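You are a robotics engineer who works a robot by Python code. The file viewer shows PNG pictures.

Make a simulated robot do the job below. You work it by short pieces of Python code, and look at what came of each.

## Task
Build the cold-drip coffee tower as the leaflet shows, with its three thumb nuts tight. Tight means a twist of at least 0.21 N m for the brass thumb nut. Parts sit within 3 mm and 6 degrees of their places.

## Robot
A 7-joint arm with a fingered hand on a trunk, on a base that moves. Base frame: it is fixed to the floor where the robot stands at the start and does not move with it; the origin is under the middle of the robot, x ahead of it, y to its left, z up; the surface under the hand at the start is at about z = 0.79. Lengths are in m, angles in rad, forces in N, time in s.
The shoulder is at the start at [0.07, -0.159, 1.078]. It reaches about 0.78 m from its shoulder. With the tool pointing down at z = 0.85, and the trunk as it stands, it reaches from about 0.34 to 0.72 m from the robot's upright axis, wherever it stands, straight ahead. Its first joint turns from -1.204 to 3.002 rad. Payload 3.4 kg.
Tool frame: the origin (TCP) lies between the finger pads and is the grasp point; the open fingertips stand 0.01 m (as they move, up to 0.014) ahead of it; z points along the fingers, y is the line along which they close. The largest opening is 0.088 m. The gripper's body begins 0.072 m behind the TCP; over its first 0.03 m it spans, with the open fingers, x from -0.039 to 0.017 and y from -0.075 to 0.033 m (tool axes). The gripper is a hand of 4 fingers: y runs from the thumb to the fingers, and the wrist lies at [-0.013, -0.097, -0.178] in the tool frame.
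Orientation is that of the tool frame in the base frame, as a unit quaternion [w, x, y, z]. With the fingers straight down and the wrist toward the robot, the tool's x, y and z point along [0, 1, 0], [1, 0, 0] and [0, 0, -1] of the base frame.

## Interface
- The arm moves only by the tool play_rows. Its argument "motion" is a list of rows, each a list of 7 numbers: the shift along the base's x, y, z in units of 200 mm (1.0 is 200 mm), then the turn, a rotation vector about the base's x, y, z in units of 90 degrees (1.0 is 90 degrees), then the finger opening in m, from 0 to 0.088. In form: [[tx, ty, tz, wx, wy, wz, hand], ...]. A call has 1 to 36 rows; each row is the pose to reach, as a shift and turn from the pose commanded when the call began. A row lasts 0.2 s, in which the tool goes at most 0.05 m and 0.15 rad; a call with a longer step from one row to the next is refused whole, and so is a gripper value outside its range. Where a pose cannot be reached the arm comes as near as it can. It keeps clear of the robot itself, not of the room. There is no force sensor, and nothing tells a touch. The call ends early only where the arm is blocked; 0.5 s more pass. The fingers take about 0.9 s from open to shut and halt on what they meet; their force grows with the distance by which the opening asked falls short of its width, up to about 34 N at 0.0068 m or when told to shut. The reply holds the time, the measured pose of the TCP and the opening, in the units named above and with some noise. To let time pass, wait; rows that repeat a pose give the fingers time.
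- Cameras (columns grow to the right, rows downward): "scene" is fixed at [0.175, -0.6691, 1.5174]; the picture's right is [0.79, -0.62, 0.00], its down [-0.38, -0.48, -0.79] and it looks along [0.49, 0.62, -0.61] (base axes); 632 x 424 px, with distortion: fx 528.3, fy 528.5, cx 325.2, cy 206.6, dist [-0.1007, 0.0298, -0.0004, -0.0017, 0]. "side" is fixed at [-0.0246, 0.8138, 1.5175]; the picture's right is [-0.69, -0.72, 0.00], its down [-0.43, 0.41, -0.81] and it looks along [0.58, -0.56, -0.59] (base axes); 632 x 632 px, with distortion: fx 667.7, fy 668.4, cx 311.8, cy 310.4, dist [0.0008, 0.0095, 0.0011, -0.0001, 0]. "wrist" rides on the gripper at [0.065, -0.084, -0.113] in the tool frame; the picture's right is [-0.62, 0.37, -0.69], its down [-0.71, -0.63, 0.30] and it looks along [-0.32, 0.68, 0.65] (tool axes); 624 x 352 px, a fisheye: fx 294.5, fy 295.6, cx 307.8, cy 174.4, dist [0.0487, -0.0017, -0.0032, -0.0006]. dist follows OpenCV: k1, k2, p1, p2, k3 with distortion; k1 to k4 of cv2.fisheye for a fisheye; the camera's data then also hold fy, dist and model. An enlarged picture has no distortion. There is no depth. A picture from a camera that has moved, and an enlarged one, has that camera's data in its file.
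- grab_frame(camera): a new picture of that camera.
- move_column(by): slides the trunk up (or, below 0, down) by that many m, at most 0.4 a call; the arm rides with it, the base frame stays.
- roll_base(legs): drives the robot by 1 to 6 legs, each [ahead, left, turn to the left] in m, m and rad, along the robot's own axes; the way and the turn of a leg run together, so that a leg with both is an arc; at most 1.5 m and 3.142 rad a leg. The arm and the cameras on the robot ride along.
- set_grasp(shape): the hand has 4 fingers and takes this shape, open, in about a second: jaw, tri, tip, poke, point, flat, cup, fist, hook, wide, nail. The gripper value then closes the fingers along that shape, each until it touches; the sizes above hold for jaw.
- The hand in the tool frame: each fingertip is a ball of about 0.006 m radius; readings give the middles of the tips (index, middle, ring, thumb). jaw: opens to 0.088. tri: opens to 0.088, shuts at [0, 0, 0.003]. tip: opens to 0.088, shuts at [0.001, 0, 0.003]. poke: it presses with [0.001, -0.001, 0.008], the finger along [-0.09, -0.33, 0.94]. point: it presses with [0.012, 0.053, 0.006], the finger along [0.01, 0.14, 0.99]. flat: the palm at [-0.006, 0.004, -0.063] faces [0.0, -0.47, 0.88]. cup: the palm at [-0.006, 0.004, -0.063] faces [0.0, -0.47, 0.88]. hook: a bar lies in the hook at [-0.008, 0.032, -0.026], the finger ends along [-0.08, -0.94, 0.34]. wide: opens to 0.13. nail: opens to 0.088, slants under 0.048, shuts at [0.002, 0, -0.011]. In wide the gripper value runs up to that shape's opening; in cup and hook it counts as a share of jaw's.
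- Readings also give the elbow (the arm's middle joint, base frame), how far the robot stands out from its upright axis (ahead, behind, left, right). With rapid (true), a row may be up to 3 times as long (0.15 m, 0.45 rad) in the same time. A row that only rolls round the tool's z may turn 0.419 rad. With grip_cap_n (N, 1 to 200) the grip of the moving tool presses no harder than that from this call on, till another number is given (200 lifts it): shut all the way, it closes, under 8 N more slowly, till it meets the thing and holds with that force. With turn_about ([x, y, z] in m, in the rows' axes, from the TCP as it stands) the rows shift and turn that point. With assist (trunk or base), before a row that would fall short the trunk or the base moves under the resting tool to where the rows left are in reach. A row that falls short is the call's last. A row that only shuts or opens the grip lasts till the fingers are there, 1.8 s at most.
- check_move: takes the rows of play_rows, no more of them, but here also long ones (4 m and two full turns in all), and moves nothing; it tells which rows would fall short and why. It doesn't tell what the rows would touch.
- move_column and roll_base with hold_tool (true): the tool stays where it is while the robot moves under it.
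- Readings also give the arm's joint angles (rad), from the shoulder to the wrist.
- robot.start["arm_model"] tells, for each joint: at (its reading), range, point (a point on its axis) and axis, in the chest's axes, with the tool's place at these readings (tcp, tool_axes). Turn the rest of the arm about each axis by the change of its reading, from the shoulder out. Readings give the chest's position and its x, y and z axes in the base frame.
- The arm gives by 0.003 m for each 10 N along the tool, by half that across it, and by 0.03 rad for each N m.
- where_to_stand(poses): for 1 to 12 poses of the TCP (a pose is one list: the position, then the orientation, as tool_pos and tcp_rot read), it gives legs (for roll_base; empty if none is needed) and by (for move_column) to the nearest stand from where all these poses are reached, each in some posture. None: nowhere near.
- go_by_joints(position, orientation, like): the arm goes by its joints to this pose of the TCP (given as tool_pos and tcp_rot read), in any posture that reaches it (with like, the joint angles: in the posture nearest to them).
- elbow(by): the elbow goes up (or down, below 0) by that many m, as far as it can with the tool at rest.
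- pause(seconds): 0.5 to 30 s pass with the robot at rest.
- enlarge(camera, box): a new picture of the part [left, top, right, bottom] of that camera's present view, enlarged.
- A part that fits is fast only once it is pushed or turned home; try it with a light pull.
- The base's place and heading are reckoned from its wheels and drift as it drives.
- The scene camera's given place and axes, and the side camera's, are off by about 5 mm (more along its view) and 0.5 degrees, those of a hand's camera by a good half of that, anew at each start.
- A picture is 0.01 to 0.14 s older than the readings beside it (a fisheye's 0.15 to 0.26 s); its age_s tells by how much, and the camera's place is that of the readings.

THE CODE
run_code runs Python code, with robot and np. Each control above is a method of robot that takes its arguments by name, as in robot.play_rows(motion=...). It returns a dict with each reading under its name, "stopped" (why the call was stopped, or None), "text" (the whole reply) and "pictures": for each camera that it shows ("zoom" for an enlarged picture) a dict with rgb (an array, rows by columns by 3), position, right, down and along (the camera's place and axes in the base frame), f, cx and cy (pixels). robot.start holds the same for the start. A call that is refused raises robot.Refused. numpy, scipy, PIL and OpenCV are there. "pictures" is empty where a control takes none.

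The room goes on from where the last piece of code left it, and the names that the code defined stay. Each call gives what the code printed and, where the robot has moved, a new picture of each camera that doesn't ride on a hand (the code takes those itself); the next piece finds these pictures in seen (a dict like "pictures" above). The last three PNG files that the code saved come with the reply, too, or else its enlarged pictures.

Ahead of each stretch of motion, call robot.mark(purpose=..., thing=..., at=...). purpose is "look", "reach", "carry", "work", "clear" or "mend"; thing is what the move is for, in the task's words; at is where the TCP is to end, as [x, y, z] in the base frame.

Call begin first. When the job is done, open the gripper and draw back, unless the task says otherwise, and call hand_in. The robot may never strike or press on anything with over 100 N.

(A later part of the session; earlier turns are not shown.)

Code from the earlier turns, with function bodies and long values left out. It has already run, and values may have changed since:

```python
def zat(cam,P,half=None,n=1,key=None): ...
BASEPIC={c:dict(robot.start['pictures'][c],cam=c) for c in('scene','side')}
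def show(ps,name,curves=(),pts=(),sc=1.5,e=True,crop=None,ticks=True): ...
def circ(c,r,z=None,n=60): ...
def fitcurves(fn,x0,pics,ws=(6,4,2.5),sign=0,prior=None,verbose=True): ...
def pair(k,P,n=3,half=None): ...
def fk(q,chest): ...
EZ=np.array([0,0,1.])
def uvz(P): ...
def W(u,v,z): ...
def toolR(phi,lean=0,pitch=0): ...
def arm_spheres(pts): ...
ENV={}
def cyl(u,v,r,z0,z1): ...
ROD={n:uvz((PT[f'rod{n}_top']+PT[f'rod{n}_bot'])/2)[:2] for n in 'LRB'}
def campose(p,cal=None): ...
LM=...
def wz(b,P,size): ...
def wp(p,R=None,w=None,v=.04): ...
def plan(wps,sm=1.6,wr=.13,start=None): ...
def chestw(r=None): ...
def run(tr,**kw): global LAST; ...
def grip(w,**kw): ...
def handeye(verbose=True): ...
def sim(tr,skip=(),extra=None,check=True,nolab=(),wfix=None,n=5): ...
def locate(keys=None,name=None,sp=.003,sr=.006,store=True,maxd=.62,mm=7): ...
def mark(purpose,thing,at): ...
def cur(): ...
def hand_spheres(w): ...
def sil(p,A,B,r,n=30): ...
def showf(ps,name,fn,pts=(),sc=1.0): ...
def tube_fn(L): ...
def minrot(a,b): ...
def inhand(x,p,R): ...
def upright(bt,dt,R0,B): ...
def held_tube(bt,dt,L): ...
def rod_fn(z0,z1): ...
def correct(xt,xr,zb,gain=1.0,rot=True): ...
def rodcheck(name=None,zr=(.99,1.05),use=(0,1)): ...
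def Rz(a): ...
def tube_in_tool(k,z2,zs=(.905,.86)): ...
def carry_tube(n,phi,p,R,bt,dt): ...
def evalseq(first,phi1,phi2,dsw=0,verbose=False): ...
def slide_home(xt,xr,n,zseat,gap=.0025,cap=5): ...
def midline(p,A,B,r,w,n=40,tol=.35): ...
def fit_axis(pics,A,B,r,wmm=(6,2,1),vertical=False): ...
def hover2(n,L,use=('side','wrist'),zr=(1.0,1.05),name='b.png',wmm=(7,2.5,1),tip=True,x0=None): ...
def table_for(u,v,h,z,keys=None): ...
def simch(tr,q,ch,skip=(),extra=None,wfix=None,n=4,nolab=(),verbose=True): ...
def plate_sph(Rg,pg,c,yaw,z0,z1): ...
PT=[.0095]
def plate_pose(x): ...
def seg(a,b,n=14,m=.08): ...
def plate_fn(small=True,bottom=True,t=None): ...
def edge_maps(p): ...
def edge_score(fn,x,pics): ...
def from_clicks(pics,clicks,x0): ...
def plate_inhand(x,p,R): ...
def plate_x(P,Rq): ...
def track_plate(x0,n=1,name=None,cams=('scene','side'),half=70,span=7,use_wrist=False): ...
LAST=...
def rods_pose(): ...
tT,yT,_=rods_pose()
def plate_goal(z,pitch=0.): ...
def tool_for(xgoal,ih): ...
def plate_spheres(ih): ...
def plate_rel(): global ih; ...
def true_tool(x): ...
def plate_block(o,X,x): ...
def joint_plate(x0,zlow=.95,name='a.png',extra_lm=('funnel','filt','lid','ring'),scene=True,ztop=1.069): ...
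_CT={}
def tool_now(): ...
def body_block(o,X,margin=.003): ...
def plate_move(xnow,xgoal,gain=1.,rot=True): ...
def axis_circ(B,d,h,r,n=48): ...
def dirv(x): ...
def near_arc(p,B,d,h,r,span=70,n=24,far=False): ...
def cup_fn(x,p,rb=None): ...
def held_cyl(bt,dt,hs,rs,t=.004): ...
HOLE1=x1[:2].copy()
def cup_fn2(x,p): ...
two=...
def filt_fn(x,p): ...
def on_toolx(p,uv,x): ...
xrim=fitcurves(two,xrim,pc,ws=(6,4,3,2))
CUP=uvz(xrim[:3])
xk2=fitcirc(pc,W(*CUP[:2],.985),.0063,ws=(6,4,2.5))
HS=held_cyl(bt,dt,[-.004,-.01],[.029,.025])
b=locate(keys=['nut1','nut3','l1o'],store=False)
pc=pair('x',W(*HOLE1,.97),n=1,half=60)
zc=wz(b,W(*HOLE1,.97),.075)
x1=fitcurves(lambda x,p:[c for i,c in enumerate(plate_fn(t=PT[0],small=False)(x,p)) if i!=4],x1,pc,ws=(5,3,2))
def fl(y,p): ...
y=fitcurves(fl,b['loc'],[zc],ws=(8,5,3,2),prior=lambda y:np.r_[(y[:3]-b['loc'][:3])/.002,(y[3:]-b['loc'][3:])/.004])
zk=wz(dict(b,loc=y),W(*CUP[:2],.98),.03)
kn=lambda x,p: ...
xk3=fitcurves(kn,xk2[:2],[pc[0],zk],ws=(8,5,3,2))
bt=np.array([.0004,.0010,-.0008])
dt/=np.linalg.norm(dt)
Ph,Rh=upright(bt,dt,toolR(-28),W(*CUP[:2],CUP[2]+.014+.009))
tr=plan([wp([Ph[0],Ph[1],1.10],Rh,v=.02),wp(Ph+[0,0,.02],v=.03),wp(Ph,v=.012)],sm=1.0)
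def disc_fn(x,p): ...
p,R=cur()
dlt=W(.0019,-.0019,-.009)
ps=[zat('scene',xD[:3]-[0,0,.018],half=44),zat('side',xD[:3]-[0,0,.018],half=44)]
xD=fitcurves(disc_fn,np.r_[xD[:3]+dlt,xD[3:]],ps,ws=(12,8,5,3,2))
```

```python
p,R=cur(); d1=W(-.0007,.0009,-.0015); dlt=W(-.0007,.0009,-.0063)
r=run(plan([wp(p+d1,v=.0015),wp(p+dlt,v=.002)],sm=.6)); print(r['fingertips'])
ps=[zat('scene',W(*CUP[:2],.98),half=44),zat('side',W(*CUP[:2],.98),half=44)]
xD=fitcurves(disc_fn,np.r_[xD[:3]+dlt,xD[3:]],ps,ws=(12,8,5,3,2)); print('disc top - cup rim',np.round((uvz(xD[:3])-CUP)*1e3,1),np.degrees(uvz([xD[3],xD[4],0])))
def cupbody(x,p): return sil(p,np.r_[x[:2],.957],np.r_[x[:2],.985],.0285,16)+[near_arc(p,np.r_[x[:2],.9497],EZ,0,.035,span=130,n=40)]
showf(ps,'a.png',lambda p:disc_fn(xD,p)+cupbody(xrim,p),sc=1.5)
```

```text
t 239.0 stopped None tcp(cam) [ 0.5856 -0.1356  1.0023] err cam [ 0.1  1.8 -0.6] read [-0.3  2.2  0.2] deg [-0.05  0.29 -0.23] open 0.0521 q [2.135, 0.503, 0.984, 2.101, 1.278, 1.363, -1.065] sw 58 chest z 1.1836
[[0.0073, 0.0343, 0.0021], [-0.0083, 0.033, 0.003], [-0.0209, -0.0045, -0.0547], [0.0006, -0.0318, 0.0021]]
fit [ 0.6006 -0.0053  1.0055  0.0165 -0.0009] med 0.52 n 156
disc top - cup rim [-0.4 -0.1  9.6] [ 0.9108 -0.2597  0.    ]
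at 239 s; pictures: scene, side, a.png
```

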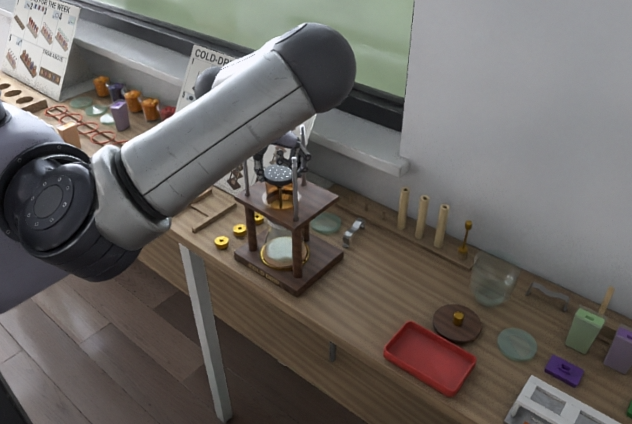

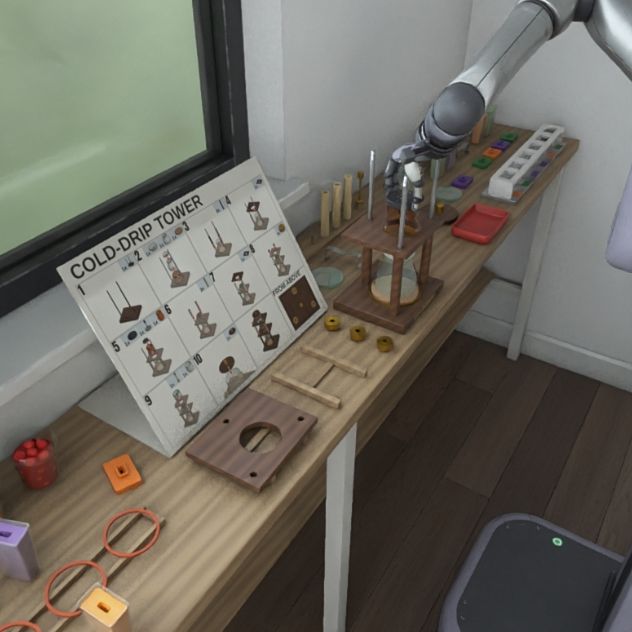

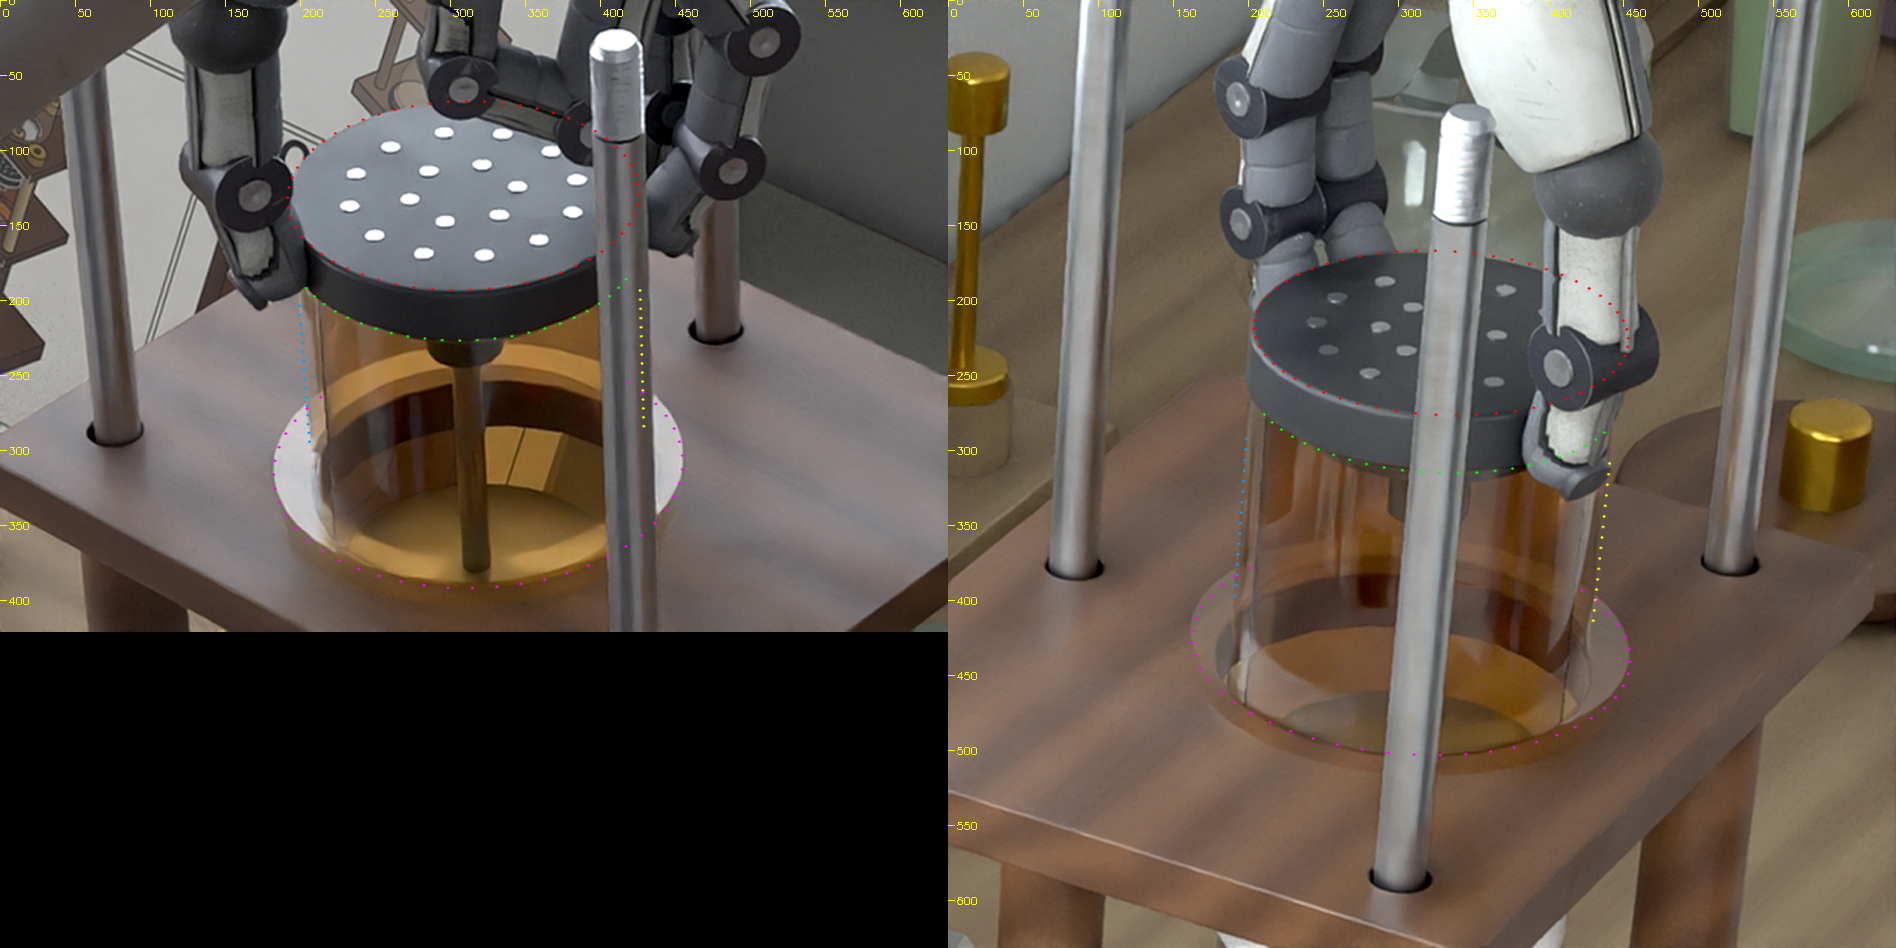

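```python
mark('mend','amber cup',cur()[0]+W(.003,-.0012,0))
def meas_cup():
    global xD,xcb
    ps=[zat('scene',W(*CUP[:2],.98),half=44),zat('side',W(*CUP[:2],.98),half=44)]
    xD=fitcurves(disc_fn,xD,ps,ws=(14,9,5,3,2),verbose=False); xcb=fitcurves(lambda x,p:[near_arc(p,np.r_[x[:2],.9497],EZ,0,.035,span=130,n=60)],xcb,ps,ws=(9,6,4,2.5),verbose=False)
    print('disc - axis',np.round((uvz(xD[:3])-[*tT,.996])*1e3,1),np.round(np.degrees(uvz([xD[3],xD[4],0]))[:2],1),'cup - axis',np.round((uvz([*xcb,0])[:2]-tT)*1e3,1))
    showf(ps,'a.png',lambda p:disc_fn(xD,p)+cupbody(xcb,p),sc=1.5)
xcb=xrim[:2].copy()
p,R=cur(); dlt=W(.003,-.0012,0)
r=run(plan([wp(p+dlt,v=.0012)],sm=.6)); print(r['fingertips']); xD[:3]+=dlt; xcb=xcb+dlt[:2]*.4
meas_cup()
```

```text
t 240.0 stopped None tcp(cam) [ 0.5871 -0.1368  1.0024] err cam [-1.3  1.7 -0.5] read [-1.8  1.4 -0.7] deg [ 0.    0.21 -0.14] open 0.0521 q [2.133, 0.506, 0.981, 2.096, 1.276, 1.36, -1.073] sw 58 chest z 1.1835
[[0.0073, 0.0343, 0.0021], [-0.0083, 0.033, 0.003], [-0.0209, -0.0045, -0.0547], [0.0006, -0.0319, 0.002]]
disc - axis [ 0.3 -0.6  9.4] [ 0.8 -0.4] cup - axis [0.4 1.3]
at 240 s; pictures: scene, side, a.png
```

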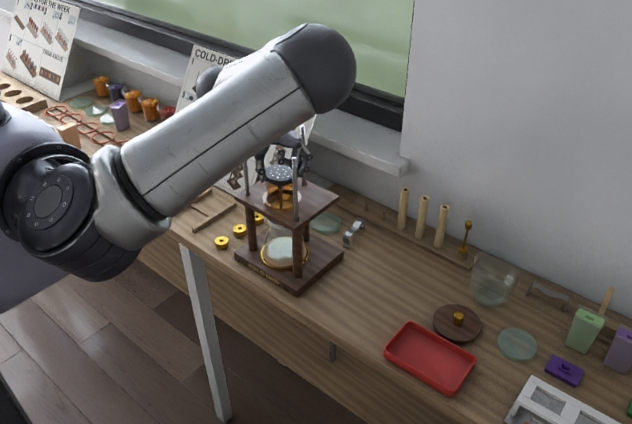

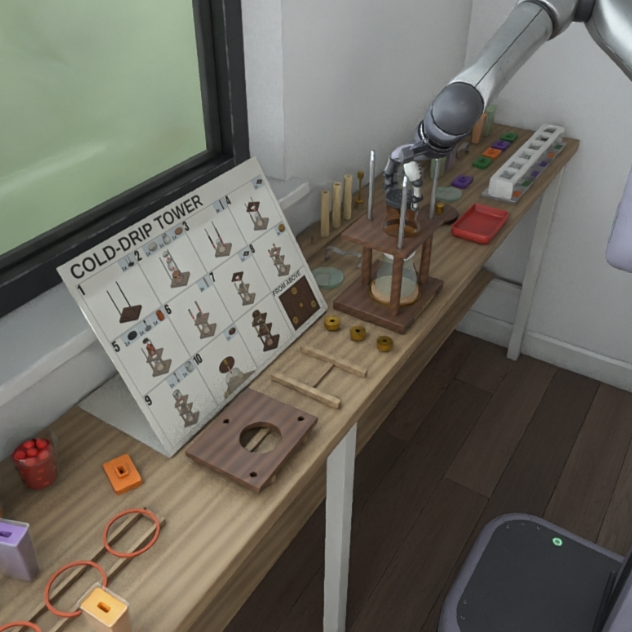

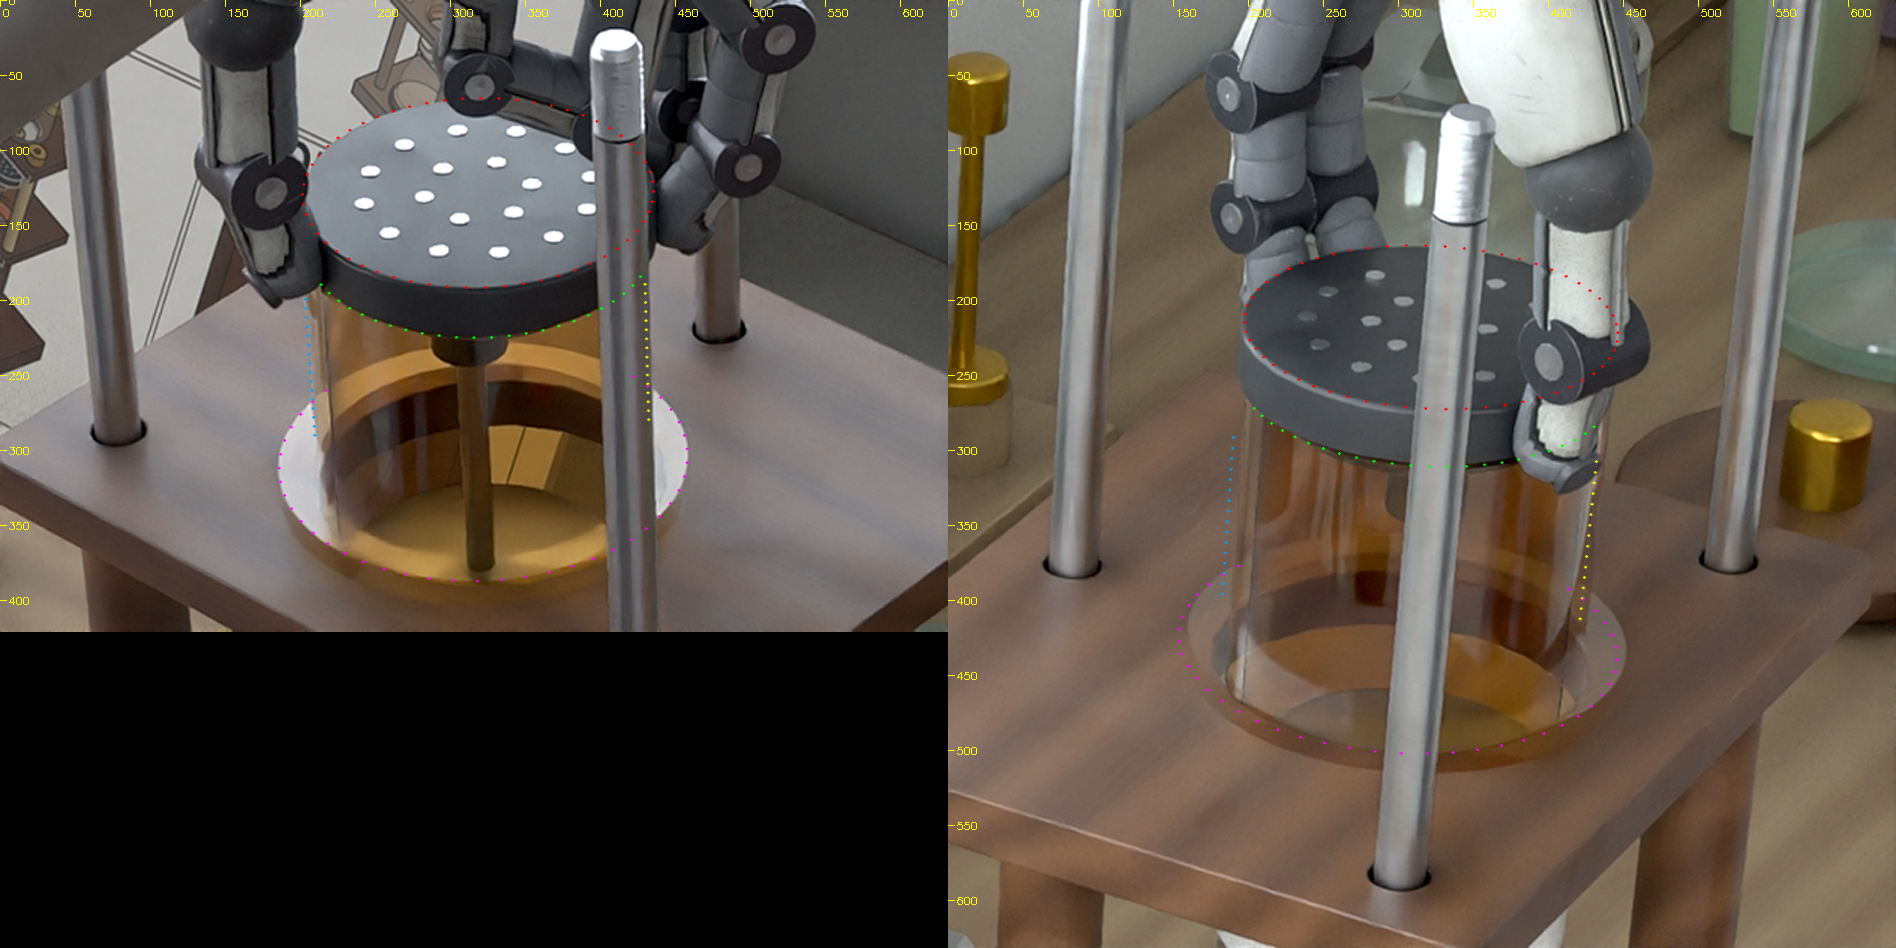

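```python
p,R=cur(); dlt=W(.0012,-.0001,0)
r=run(plan([wp(p+dlt,v=.001)],sm=.5)); xD[:3]+=dlt
mark('clear','black perforated disc',p+[0,0,.11]); r=grip(.067)
xcb=W(*(tT+[.0005,.0003]),0)[:2]
ps=[zat('scene',W(*CUP[:2],.98),half=44),zat('side',W(*CUP[:2],.98),half=44)]
xD=fitcurves(disc_fn,xD,ps,ws=(9,5,3,2),verbose=False); xcb=fitcurves(lambda x,p:[near_arc(p,np.r_[x[:2],.9497],EZ,0,.035,span=130,n=60)],xcb,ps,ws=(5,3,2),verbose=False)
print('disc - axis',np.round((uvz(xD[:3])-[*tT,.996])*1e3,1),np.round(np.degrees(uvz([xD[3],xD[4],0]))[:2],1),'cup - axis',np.round((uvz([*xcb,0])[:2]-tT)*1e3,1))
showf(ps,'a.png',lambda p:disc_fn(xD,p)+cupbody(xcb,p),sc=1.5)
```

```text
t 241.0 stopped None tcp(cam) [ 0.5886 -0.1381  1.0032] err cam [-1.   0.6  0.3] read [-0.2  1.2 -1.6] deg [-0.02  0.27 -0.29] open 0.0521 q [2.133, 0.506, 0.981, 2.089, 1.276, 1.358, -1.08] sw 58 chest z 1.1835
t 242.2 stopped None tcp(cam) [ 0.5889 -0.1382  1.0033] err cam [-0.7  0.5  0.4] read [ 0.1  1.1 -1.5] deg [-0.01  0.25 -0.31] open 0.0663 q [2.135, 0.508, 0.981, 2.089, 1.276, 1.358, -1.08] sw 58 chest z 1.1835
disc - axis [ 1.9 -0.9  9.1] [0.2 0. ] cup - axis [ 1.2 -0.2]
at 242 s; pictures: scene, side, a.png
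```

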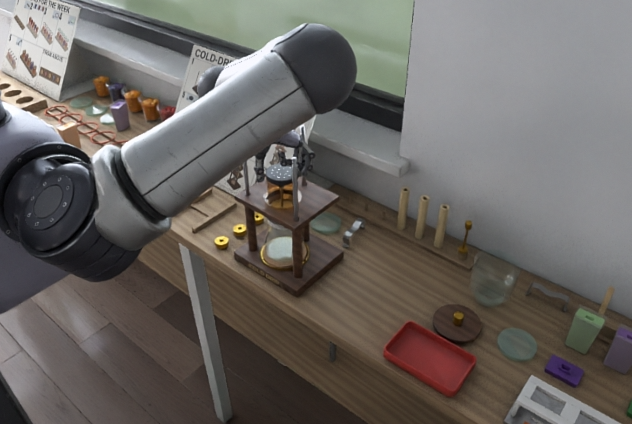

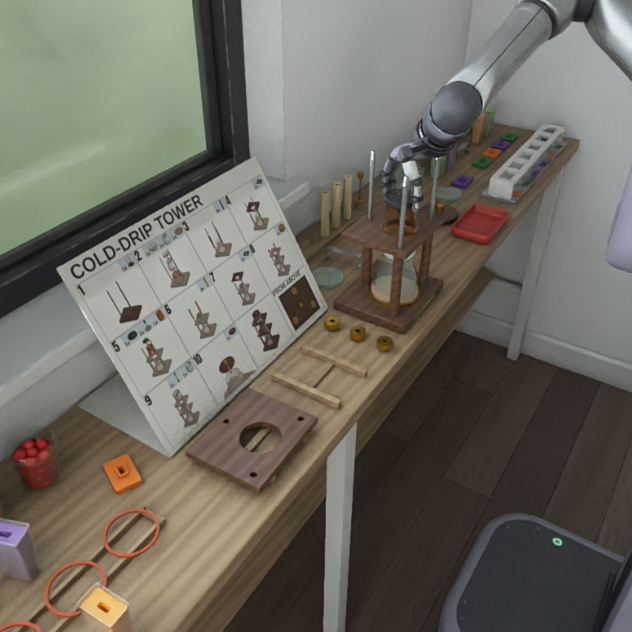

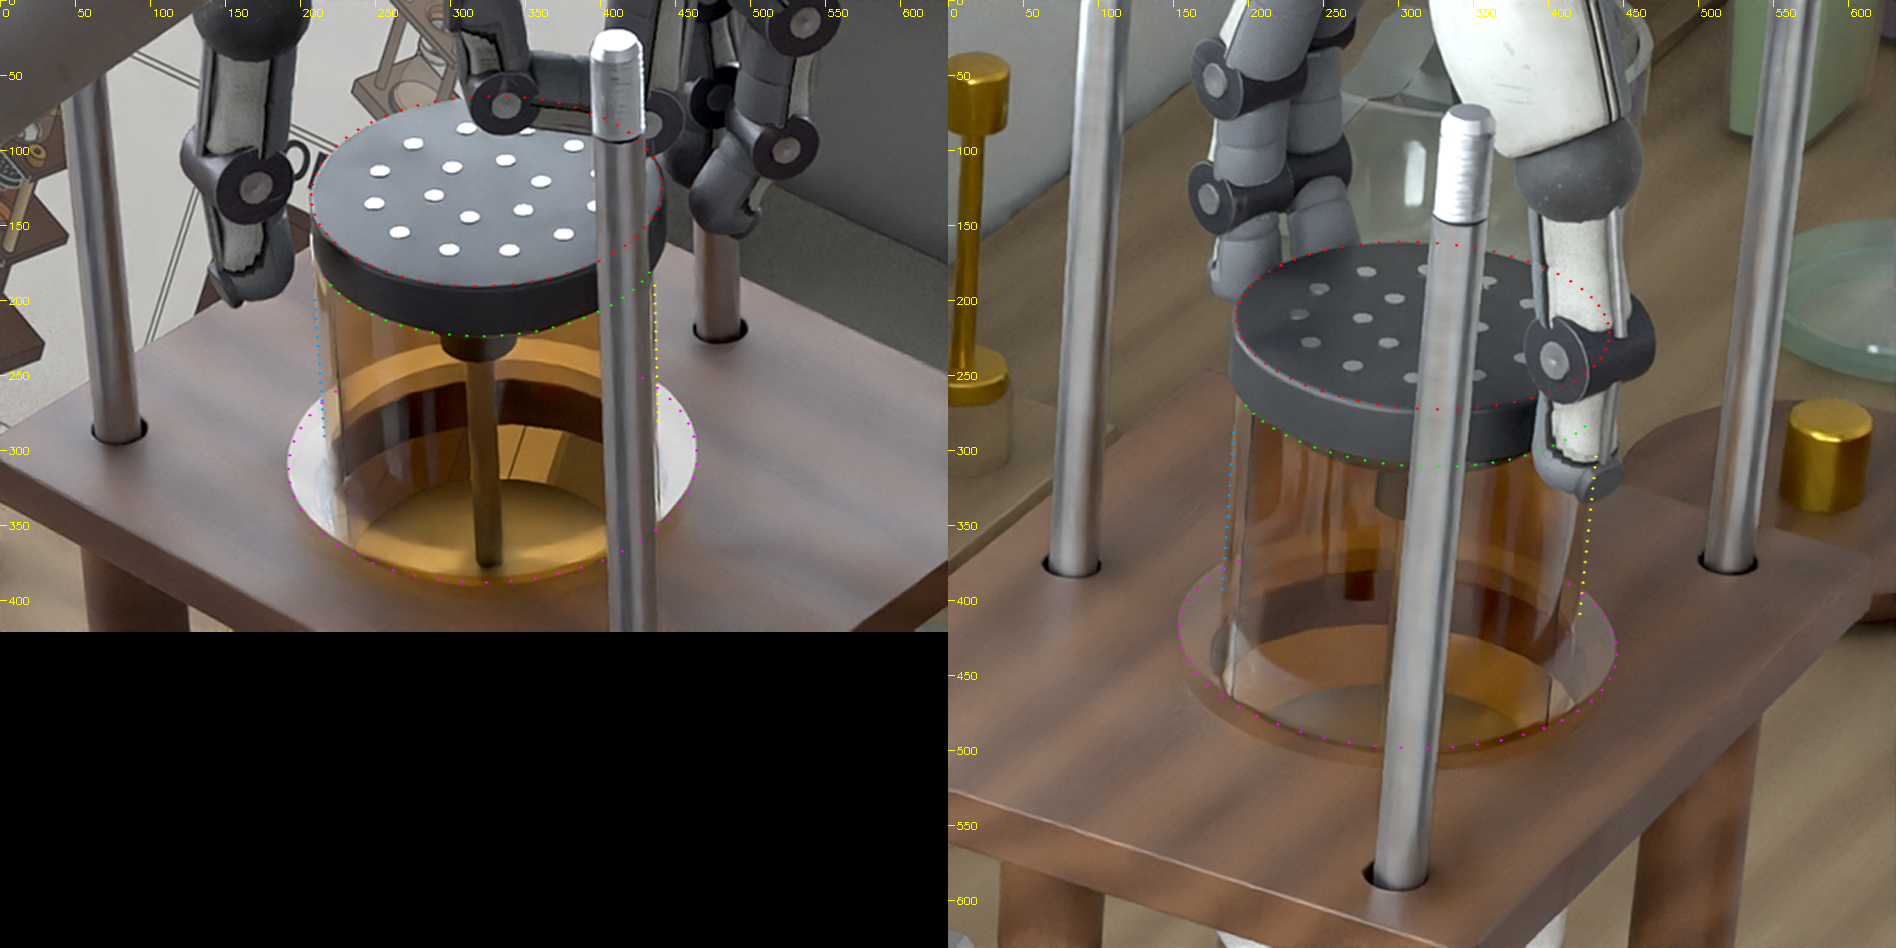

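```python
ENV['cup']=cyl(*tT,.031,.945,1.006)
ps=pair('l',W(.82,-.309,.87),n=1,half=60)
LT={}
for k in('l1','l2','l3'):
    x=fitcurves(lambda x,p:[circ(x[:3],.009,n=40)],LM[k+'o'][:3],ps,ws=(5,3,2),verbose=False); LT[k]=x; print(k,uvz(x))
show(ps,'a.png',curves=[circ(x,.009,n=24) for x in LT.values()],sc=1.3)
def vis_pred(q,ch,p,R,X,cam,w=.018):
    o,_=campose(BASEPIC[cam]); S,lab=hand_spheres(w); Cc=S[:,:3]@R.T+p; rr=S[:,3]; A,_=arm_spheres(fk(q,ch)[2]); Cc=np.vstack([Cc,A[:,:3]]); rr=np.r_[rr,A[:,3]+.005]
    d=X-o; L=np.linalg.norm(d,axis=1); d=d/L[:,None]; t=np.clip(d@(Cc-o).T,0,L[:,None])
    return np.round((np.linalg.norm((Cc-o)[None]-t[...,None]*d[:,None],axis=2)-rr).min(1)*1e3)
ch=chestw(); q=np.array(LAST['joint angles']); p,R=cur()
for k,n,phi,ph2 in(('l1','B',-25,-25),('l2','L',-25,-25),('l3','R',-25,-30)):
    Rk=toolR(phi); Pk=LT[k]-[0,0,.005]; R2=toolR(ph2); Pr=W(*ROD[n],1.18); print(k,n)
    tr=[(a,b_,.034) for a,b_,c in plan([wp([p[0],p[1],1.11]),wp(Pk+W(-.03,0,.15),Rk),wp(Pk+[0,0,.05]),wp(Pk)],start=(p,R))]; q=simch(tr[3:],q,ch,skip=(k,),n=5)
    tr=[(a,b_,.018) for a,b_,c in plan([wp(Pk+[0,0,.05]),wp(Pk+W(-.06,.02,.25)),wp(Pr+[0,0,.01],R2),wp(Pr)],start=(Pk,Rk))]; q=simch(tr,q,ch,skip=(k,),n=3)
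    X=np.array([W(*ROD[n],z) for z in(1.04,1.07,1.1,1.14)]); print('   vis scene',vis_pred(q,ch,Pr,R2,X,'scene'),'side',vis_pred(q,ch,Pr,R2,X,'side'))
    Pe=W(*ROD[n],1.041); tr=[(a,b_,.03) for a,b_,c in plan([wp(Pe)],start=(Pr,R2))]; q=simch(tr,q,ch,skip=('rod'+n,),n=3); p,R=Pe,R2
```

```text
l1 [ 0.8202 -0.2627  0.8987]
l2 [ 0.82   -0.3088  0.8987]
l3 [ 0.8201 -0.3549  0.8986]
l1 B
12 rows; hand [(0.0168, 'wall', 'index', 10), (0.0168, 'wall2', 'index', 11), (0.0178, 'l2', 'middle', 11), (0.0201, 'sill', 'index', 11), (0.0279, 'rodB', 'index', 0)] arm (0.062, 'rodR', 11) q [ 1.61  0.36  0.96  0.86  1.35  0.81 -1.92] sw 57 e 0.0002 margin 0.51 (4, 0) jump 0.25
13 rows; hand [(0.0185, 'l2', 'middle', 0), (0.0195, 'wall', 'index', 0), (0.0201, 'sill', 'index', 1)] arm (0.067, 'rodR', 0) q [ 2.36  0.49  1.15  1.7   1.6   1.46 -1.61] sw 59 e 0.0001 margin 0.55 (6, 11) jump 0.11
   vis scene [33. 22. 12. -4.] side [115.  89.  62.  27.]
6 rows; hand [(0.0283, 'cup', 'thumb', 5), (0.0645, 'rodL', 'flange', 5), (0.0752, 'rodR', 'palm', 5)] arm (0.103, 'rodL', 5) q [ 2.17  0.48  0.99  1.88  1.34  1.28 -1.32] sw 57 e 0.0002 margin 0.56 (6, 0) jump 0.07
l2 L
11 rows; hand [(0.017, 'wall', 'index', 9), (0.017, 'wall2', 'index', 10), (0.0178, 'l3', 'middle', 10), (0.025, 'rodB', 'thumb', 0), (0.0251, 'l1', 'thumb', 10)] arm (0.088, 'rodR', 10) q [ 1.62  0.43  0.93  0.85  1.4   0.75 -2.01] sw 56 e 0.0002 margin 0.72 (6, 0) jump 0.24
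16 rows; hand [(0.0187, 'l3', 'middle', 0), (0.0196, 'wall', 'index', 0), (0.0205, 'wall2', 'index', 0)] arm (0.093, 'rodR', 0) q [ 2.49  0.4   1.22  1.93  1.74  1.52 -1.33] sw 50 e 0.0002 margin 0.48 (1, 14) jump 0.14
   vis scene [25. 16.  5. -8.] side [113.  87.  61.  26.]
6 rows; hand [(0.028, 'cup', 'middle', 5), (0.0608, 'rodB', 'middle', 5), (0.0738, 'rodR', 'ring', 5)] arm (0.128, 'rodL', 5) q [ 2.29  0.32  1.03  2.11  1.46  1.33 -1.  ] sw 49 e 0.0002 margin 0.4 (4, 5) jump 0.08
l3 R
14 rows; hand [(0.0151, 'rodB', 'index', 1), (0.0169, 'wall', 'index', 12), (0.0169, 'wall2', 'index', 13), (0.0252, 'l2', 'thumb', 13), (0.0279, 'valve', 'middle', 13)] arm (0.105, 'wall', 12) q [ 1.62  0.48  0.88  0.79  1.52  0.68 -2.16] sw 53 e 0.0002 margin 0.48 (4, 0) jump 0.27
15 rows; hand [(0.0195, 'wall', 'index', 0), (0.0204, 'wall2', 'index', 0), (0.0269, 'l2', 'thumb', 0)] arm (0.105, 'wall', 0) q [ 2.65  0.74  1.01  2.11  1.69  1.5  -1.46] sw 57 e 0.0002 margin 0.32 (1, 14) jump 0.16
   vis scene [29. 19.  7. -8.] side [115.  89.  63.  27.]
6 rows; hand [(0.0409, 'cup', 'index', 5), (0.0781, 'rodB', 'index', 5), (0.0805, 'rodL', 'cam', 5)] arm (0.128, 'rodR', 5) q [ 2.42  0.7   0.82  2.3   1.33  1.32 -1.12] sw 55 e 0.0003 margin 0.21 (4, 5) jump 0.09
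at 242 s; pictures: a.png
```

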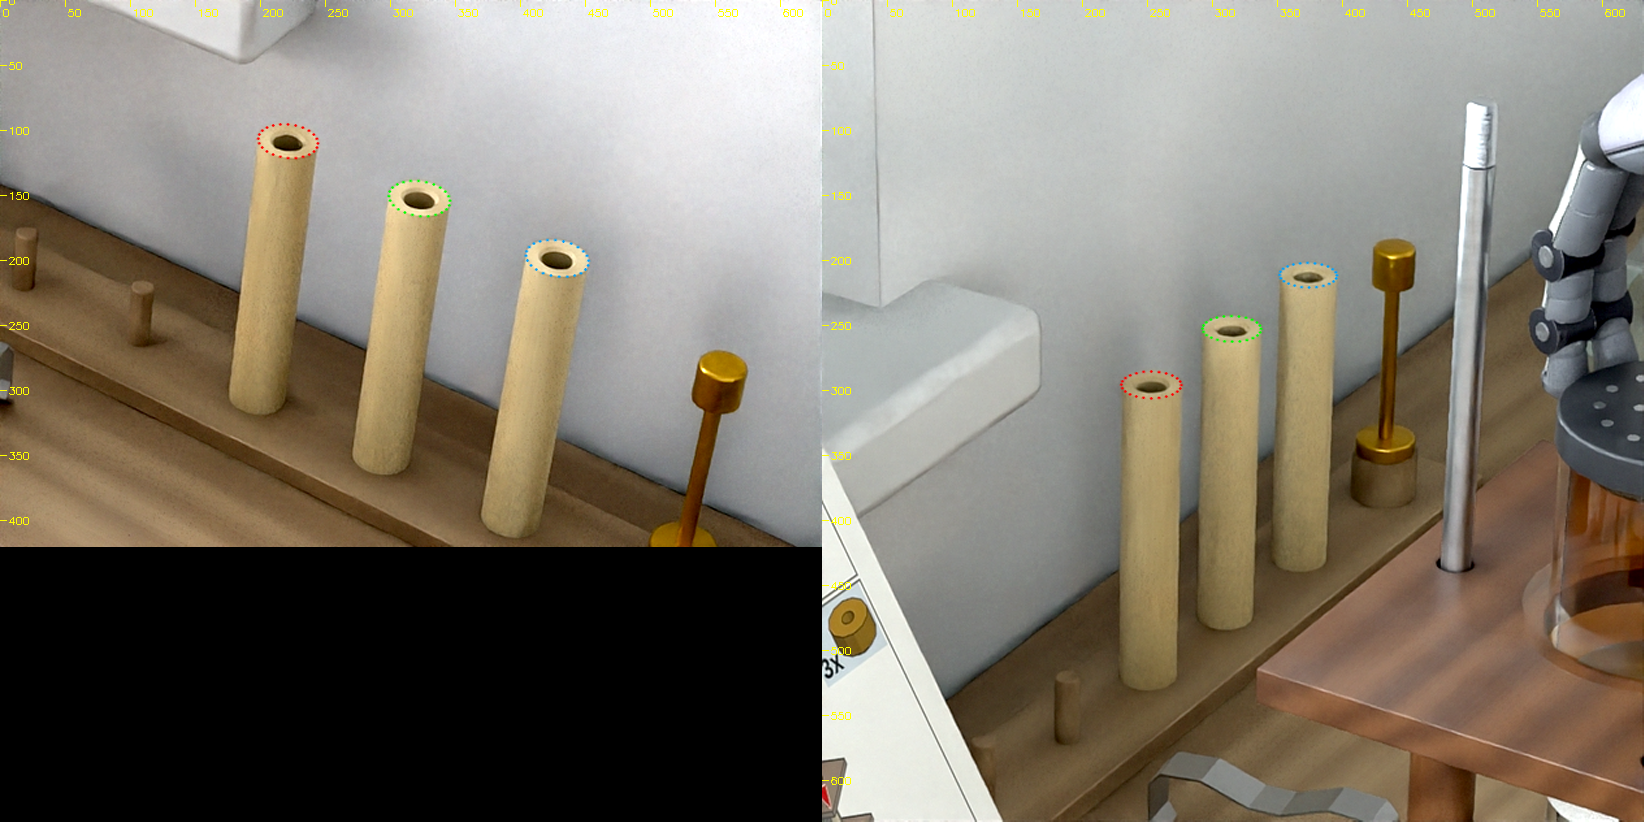

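```python
def goto_ltube(k,phi=-25,zup=1.115,w0=None):
    global Pk,Rk
    Rk=toolR(phi); Pk=LT[k]-[0,0,.006]-Rk@np.array([0,-.0015,0]); p,R=cur()
    tr=plan([wp(p+[0,0,.02],v=.015),wp([p[0],p[1],zup],v=.04),wp(Pk+W(-.04,.01,.19),Rk,w=.036,v=.045),wp(Pk+[0,0,.08],v=.045),wp(Pk+[0,0,.026],v=.03)],sm=1.2)
    if not sim(tr+[(Pk,Rk,.036)],skip=(k,),n=6): return
    mark('reach','light tube',Pk); r=run(tr)
    b=locate(keys=[x+'o' for x in('l1','l2','l3') if x+'o' in LM]+['res'],store=False); pt,Rt=b['tool']; e=pt-Pk-[0,0,.026]; print('true - goal',np.round(uvz(e)*1e3,1))
    show([zat('scene',Pk+[0,0,.015],half=40),wz(b,Pk,.05)],'b.png',pts=list(np.array(r['fingertips'])@Rt.T+pt),curves=[circ(LT[k],.009,n=24)],sc=1)
    return e
e=goto_ltube('l1')
```

```text
16 rows; hand [(-0.001, 'cup', 'thumb', 0), (0.011, 'rodB', 'index', 0), (0.0151, 'wall', 'index', 13), (0.0151, 'wall2', 'index', 15), (0.0184, 'l2', 'middle', 15), (0.0206, 'sill', 'index', 15)] arm (0.061, 'rodR', 15) q [ 1.6   0.35  0.97  0.84  1.35  0.81 -1.93] sw 58 e 0.0 limit margin 0.42 (4, 0)
check: every row is in reach
t 245.7 stopped None tcp(cam) [ 0.8202 -0.2594  0.9181] err cam [-1.3  4.  -0.6] read [ 0.3  1.7 -0.6] deg [ 0.24  0.01 -0.06] open 0.0373 q [1.66, 0.368, 0.969, 0.894, 1.372, 0.845, -1.939] sw 58 chest z 1.1821
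locate: tcp off (u,v,z) mm [ 3.3 -4.   2.4] rot deg [-0.16  0.   -0.36] sd [1.5 0.4 2.5] {'l1o': 0.2, 'res': 0.8}
true - goal [1.9 0.  1.8]
at 246 s; pictures: scene, side, b.png
```

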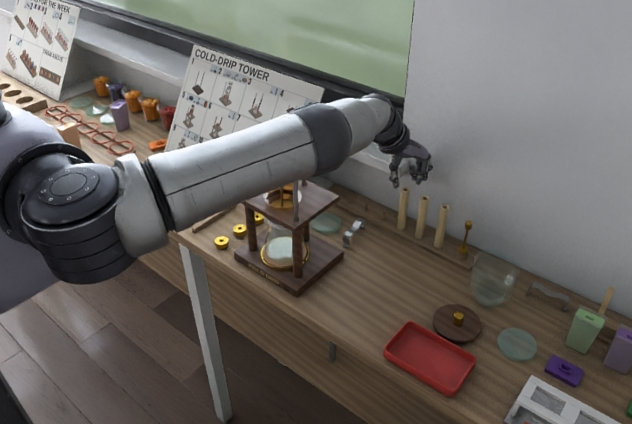

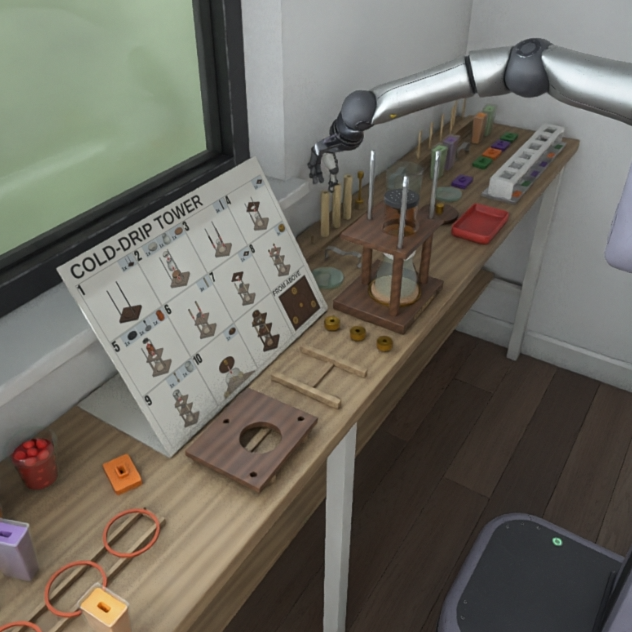

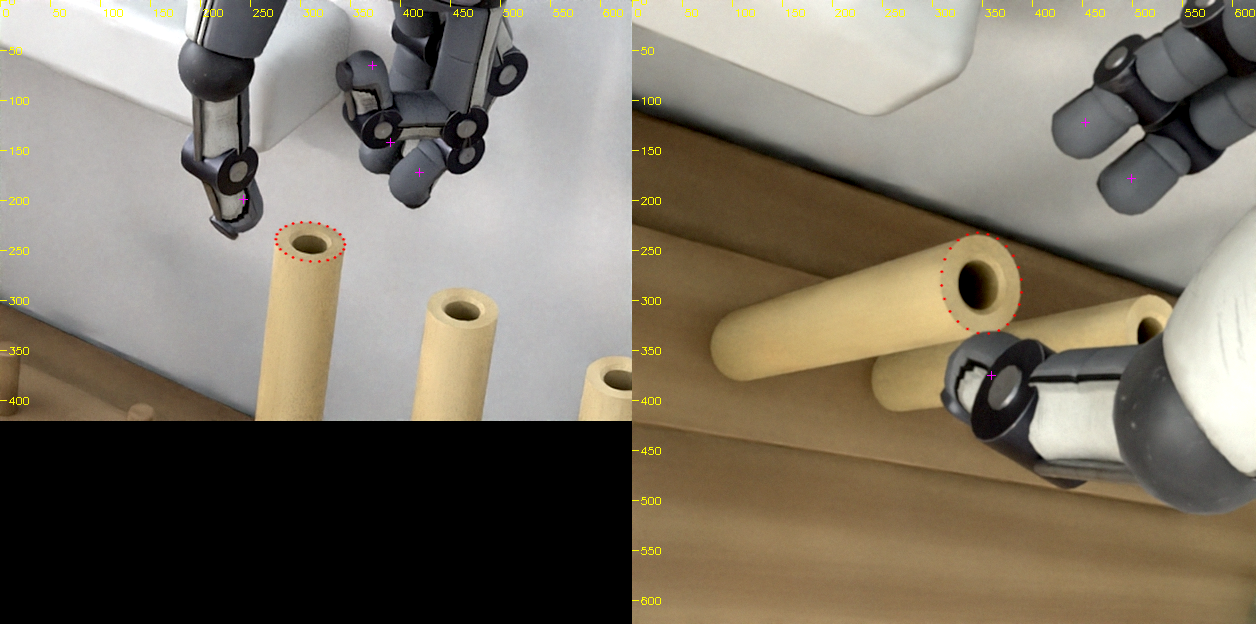

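```python
def pick_ltube(k,e):
    global bt,dt
    Pg=Pk-np.r_[e[:2]*.6,0]
    run(plan([wp(Pg,w=.03,v=.011)],sm=.8))
    r=grip(0.0,grip_cap_n=8); print(r['fingertips'])
    LM.pop(k+'o'); ENV.pop(k)
    r=run(plan([wp(Pg+[0,0,.006],v=.005),wp(Pg+[0,0,.04],v=.012)],sm=.8)); print(r['fingertips'])
    pt,Rt=tool_now(); B0=LT[k]-[0,0,.1-.04]
    ps=[zat('scene',B0+[0,0,.05],half=56),zat('side',B0+[0,0,.05],half=48)]; fn=tube_fn(.1)
    xt=fitcurves(fn,[*B0,0,0],ps,ws=(12,8,5,3),verbose=False); bt,dt=inhand(xt,pt,Rt); print('tube',uvz(xt[:3]),np.degrees(uvz([xt[3],xt[4],0])),'in hand',bt,dt)
    showf(ps,'a.png',lambda p:fn(xt,p),sc=1.2)
mark('reach','light tube',Pk); pick_ltube('l1',e)
```

```text
t 247.5 stopped None tcp(cam) [ 0.8203 -0.2629  0.8924] err cam [-0.1  0.5 -0.3] read [ 0.   0.8 -1.6] deg [ 0.22  0.16 -0.1 ] open 0.0312 q [1.609, 0.353, 0.955, 0.86, 1.354, 0.805, -1.916] sw 57 chest z 1.1821
t 249.2 stopped None tcp(cam) [ 0.8203 -0.2629  0.8922] err cam [-0.1  0.5 -0.5] read [ 0.   0.8 -1.7] deg [ 0.23  0.17 -0.09] open 0.0128 q [1.609, 0.353, 0.955, 0.86, 1.354, 0.805, -1.916] sw 57 chest z 1.1821
[[0.0081, 0.0104, 0.0023], [-0.0072, 0.0103, 0.0032], [-0.0218, -0.0071, -0.0495], [0.0003, -0.0127, 0.0025]]
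t 250.7 stopped None tcp(cam) [ 0.8197 -0.2626  0.9317] err cam [-0.7  0.8 -1. ] read [-0.2  1.6 -0.7] deg [ 0.3   0.1  -0.03] open 0.0122 q [1.696, 0.387, 0.969, 0.93, 1.379, 0.866, -1.941] sw 59 chest z 1.1821
[[0.0073, 0.0095, 0.0032], [-0.0079, 0.0101, 0.0028], [-0.021, -0.0037, -0.055], [0.002, -0.0128, 0.0025]]
tube [ 0.8194 -0.2638  0.8385] [-0.1632 -0.0882  0.    ] in hand [-0.0016  0.0006  0.0932] [ 0.0015 -0.0057 -1.    ]
at 251 s; pictures: scene, side, a.png
```

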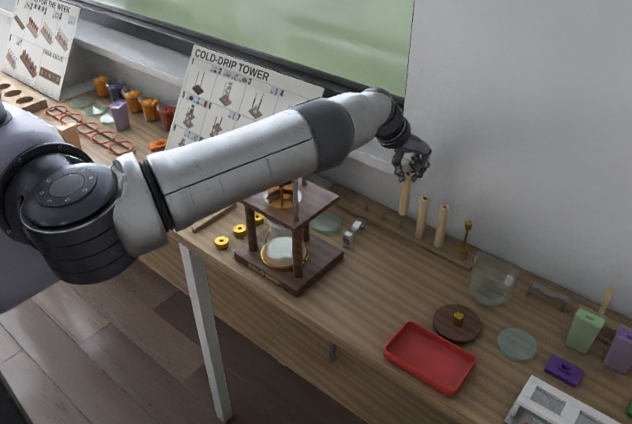

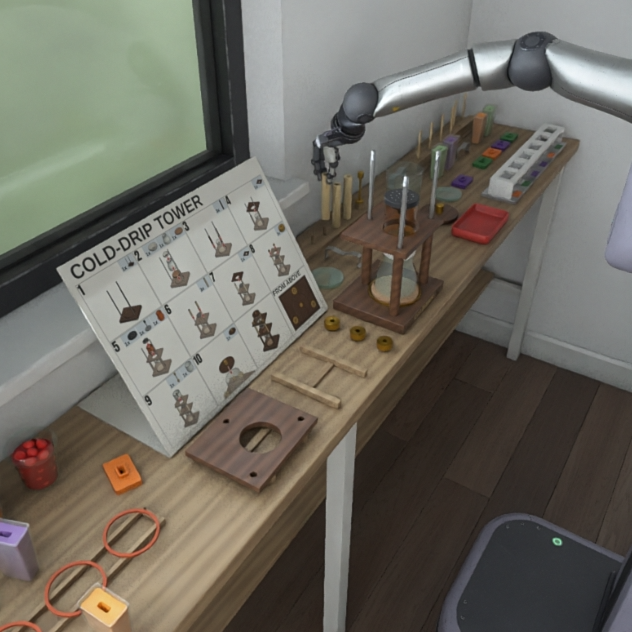

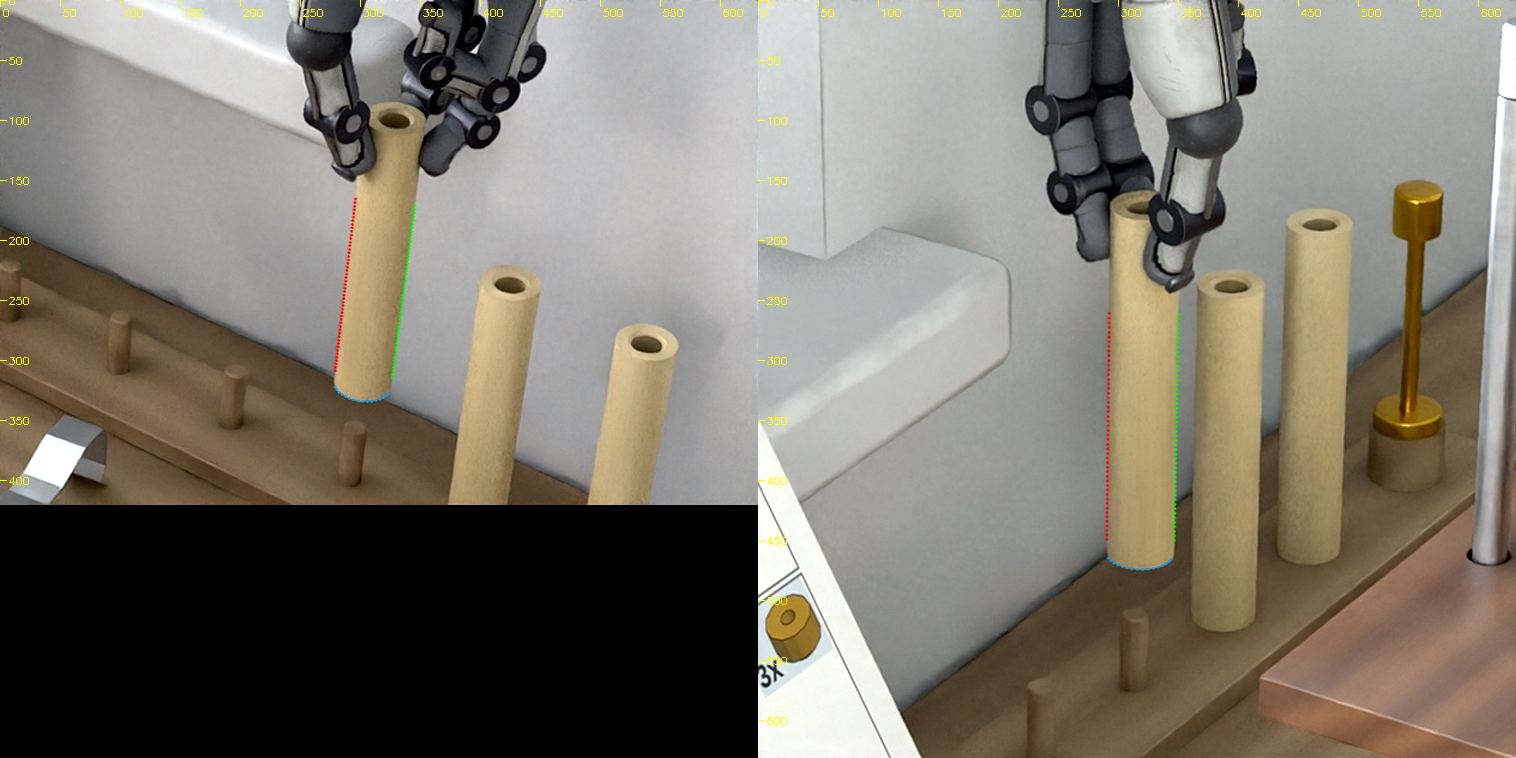

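```python
def meas_lt(n,x0=None,zr=(1.01,1.052),ws=(16,10,6,4,3)):
    pt,Rt=tool_now(); B0=pt+Rt@bt; d=Rt@dt; x0=np.r_[B0,d[0]/d[2],d[1]/d[2]] if x0 is None else x0; c=x0[:3]+[0,0,.005]
    ps=[zat('scene',c,half=60),zat('side',c,half=52)]; f0=tube_fn(.1); full=f0
    for p in ps:
        o,_=campose(p); p['vis_t']=[~body_block(o,cc,.0) for cc in f0(x0,p)]
        p['vis_t']=[v if v.sum()>=3 else np.arange(len(v))<3 for v in p['vis_t']]
    fn=lambda x,p:[cc[v] for cc,v in zip(f0(x,p),p['vis_t'])]
    best=max([(edge_score(fn,x0+np.r_[W(a,b_,c_),0,0],ps),a,b_,c_) for a in np.arange(-.005,.0051,.001) for b_ in np.arange(-.005,.0051,.001) for c_ in(-.0015,0,.0015)])
    xt=fitcurves(fn,x0+np.r_[W(*best[1:]),0,0],ps,ws=(7,5,3,2.5),verbose=False)
    rf=rod_fn(*zr); xr=fitcurves(rf,W(*ROD[n],0)[:2],ps,ws=(5,3,2),verbose=False)
    dv=uvz([*(xt[:2]-xr),xt[2]-1.073]); print('foot - rod top mm',np.round(dv*1e3,2),'tilt deg',np.round(np.degrees(uvz([xt[3],xt[4],0]))[:2],2),'rod seen-known',np.round((uvz([*xr,0])[:2]-ROD[n])*1e3,1))
    showf(ps,'a.png',lambda p:fn(xt,p)+rf(xr,p),sc=1.2); return xt,xr
def carry_ltube(n,phi):
    Ph,Rh=upright(bt,dt,toolR(phi),W(*ROD[n],1.083)); p,R=cur(); uvp=uvz(p); uvh=uvz(Ph)
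    mid=W(*(uvp[:2]+(uvh[:2]-uvp[:2])*.35),1.17)
    tr=plan([wp(p+W(-.01,0,.06),v=.035),wp(mid,Rh,v=.045),wp(Ph+[0,0,.018],v=.04),wp(Ph,v=.012)],sm=1.4)
    if sim(tr,extra=held_tube(bt,dt,.1),wfix=.018,n=5):
        mark('carry','light tube',W(*ROD[n],1.04)); run(tr); return meas_lt(n)
xt,xr=carry_ltube('B',-25)
```

```text
13 rows; hand [(0.01, 'rodB', 'held', 12), (0.0212, 'wall', 'index', 0), (0.023, 'sill', 'index', 0), (0.0258, 'l2', 'held', 0), (0.0355, 'wall2', 'index', 0)] arm (0.084, 'rodB', 0) q [ 2.36  0.48  1.14  1.7   1.6   1.45 -1.6 ] sw 59 e 0.0 limit margin 0.54 (6, 10)
check: every row is in reach
t 253.7 stopped None tcp(cam) [ 0.646  -0.1347  1.1768] err cam [-1.6  0.8  0.6] read [-0.5  1.6  0.6] deg [ 0.23  0.21 -0.05] open 0.0122 q [2.34, 0.487, 1.161, 1.698, 1.593, 1.466, -1.6] sw 60 chest z 1.1837
foot - rod top mm [-3.21  4.78 12.3 ] tilt deg [ 1.03 -3.16] rod seen-known [-0.   0.1]
at 254 s; pictures: scene, side, a.png
```

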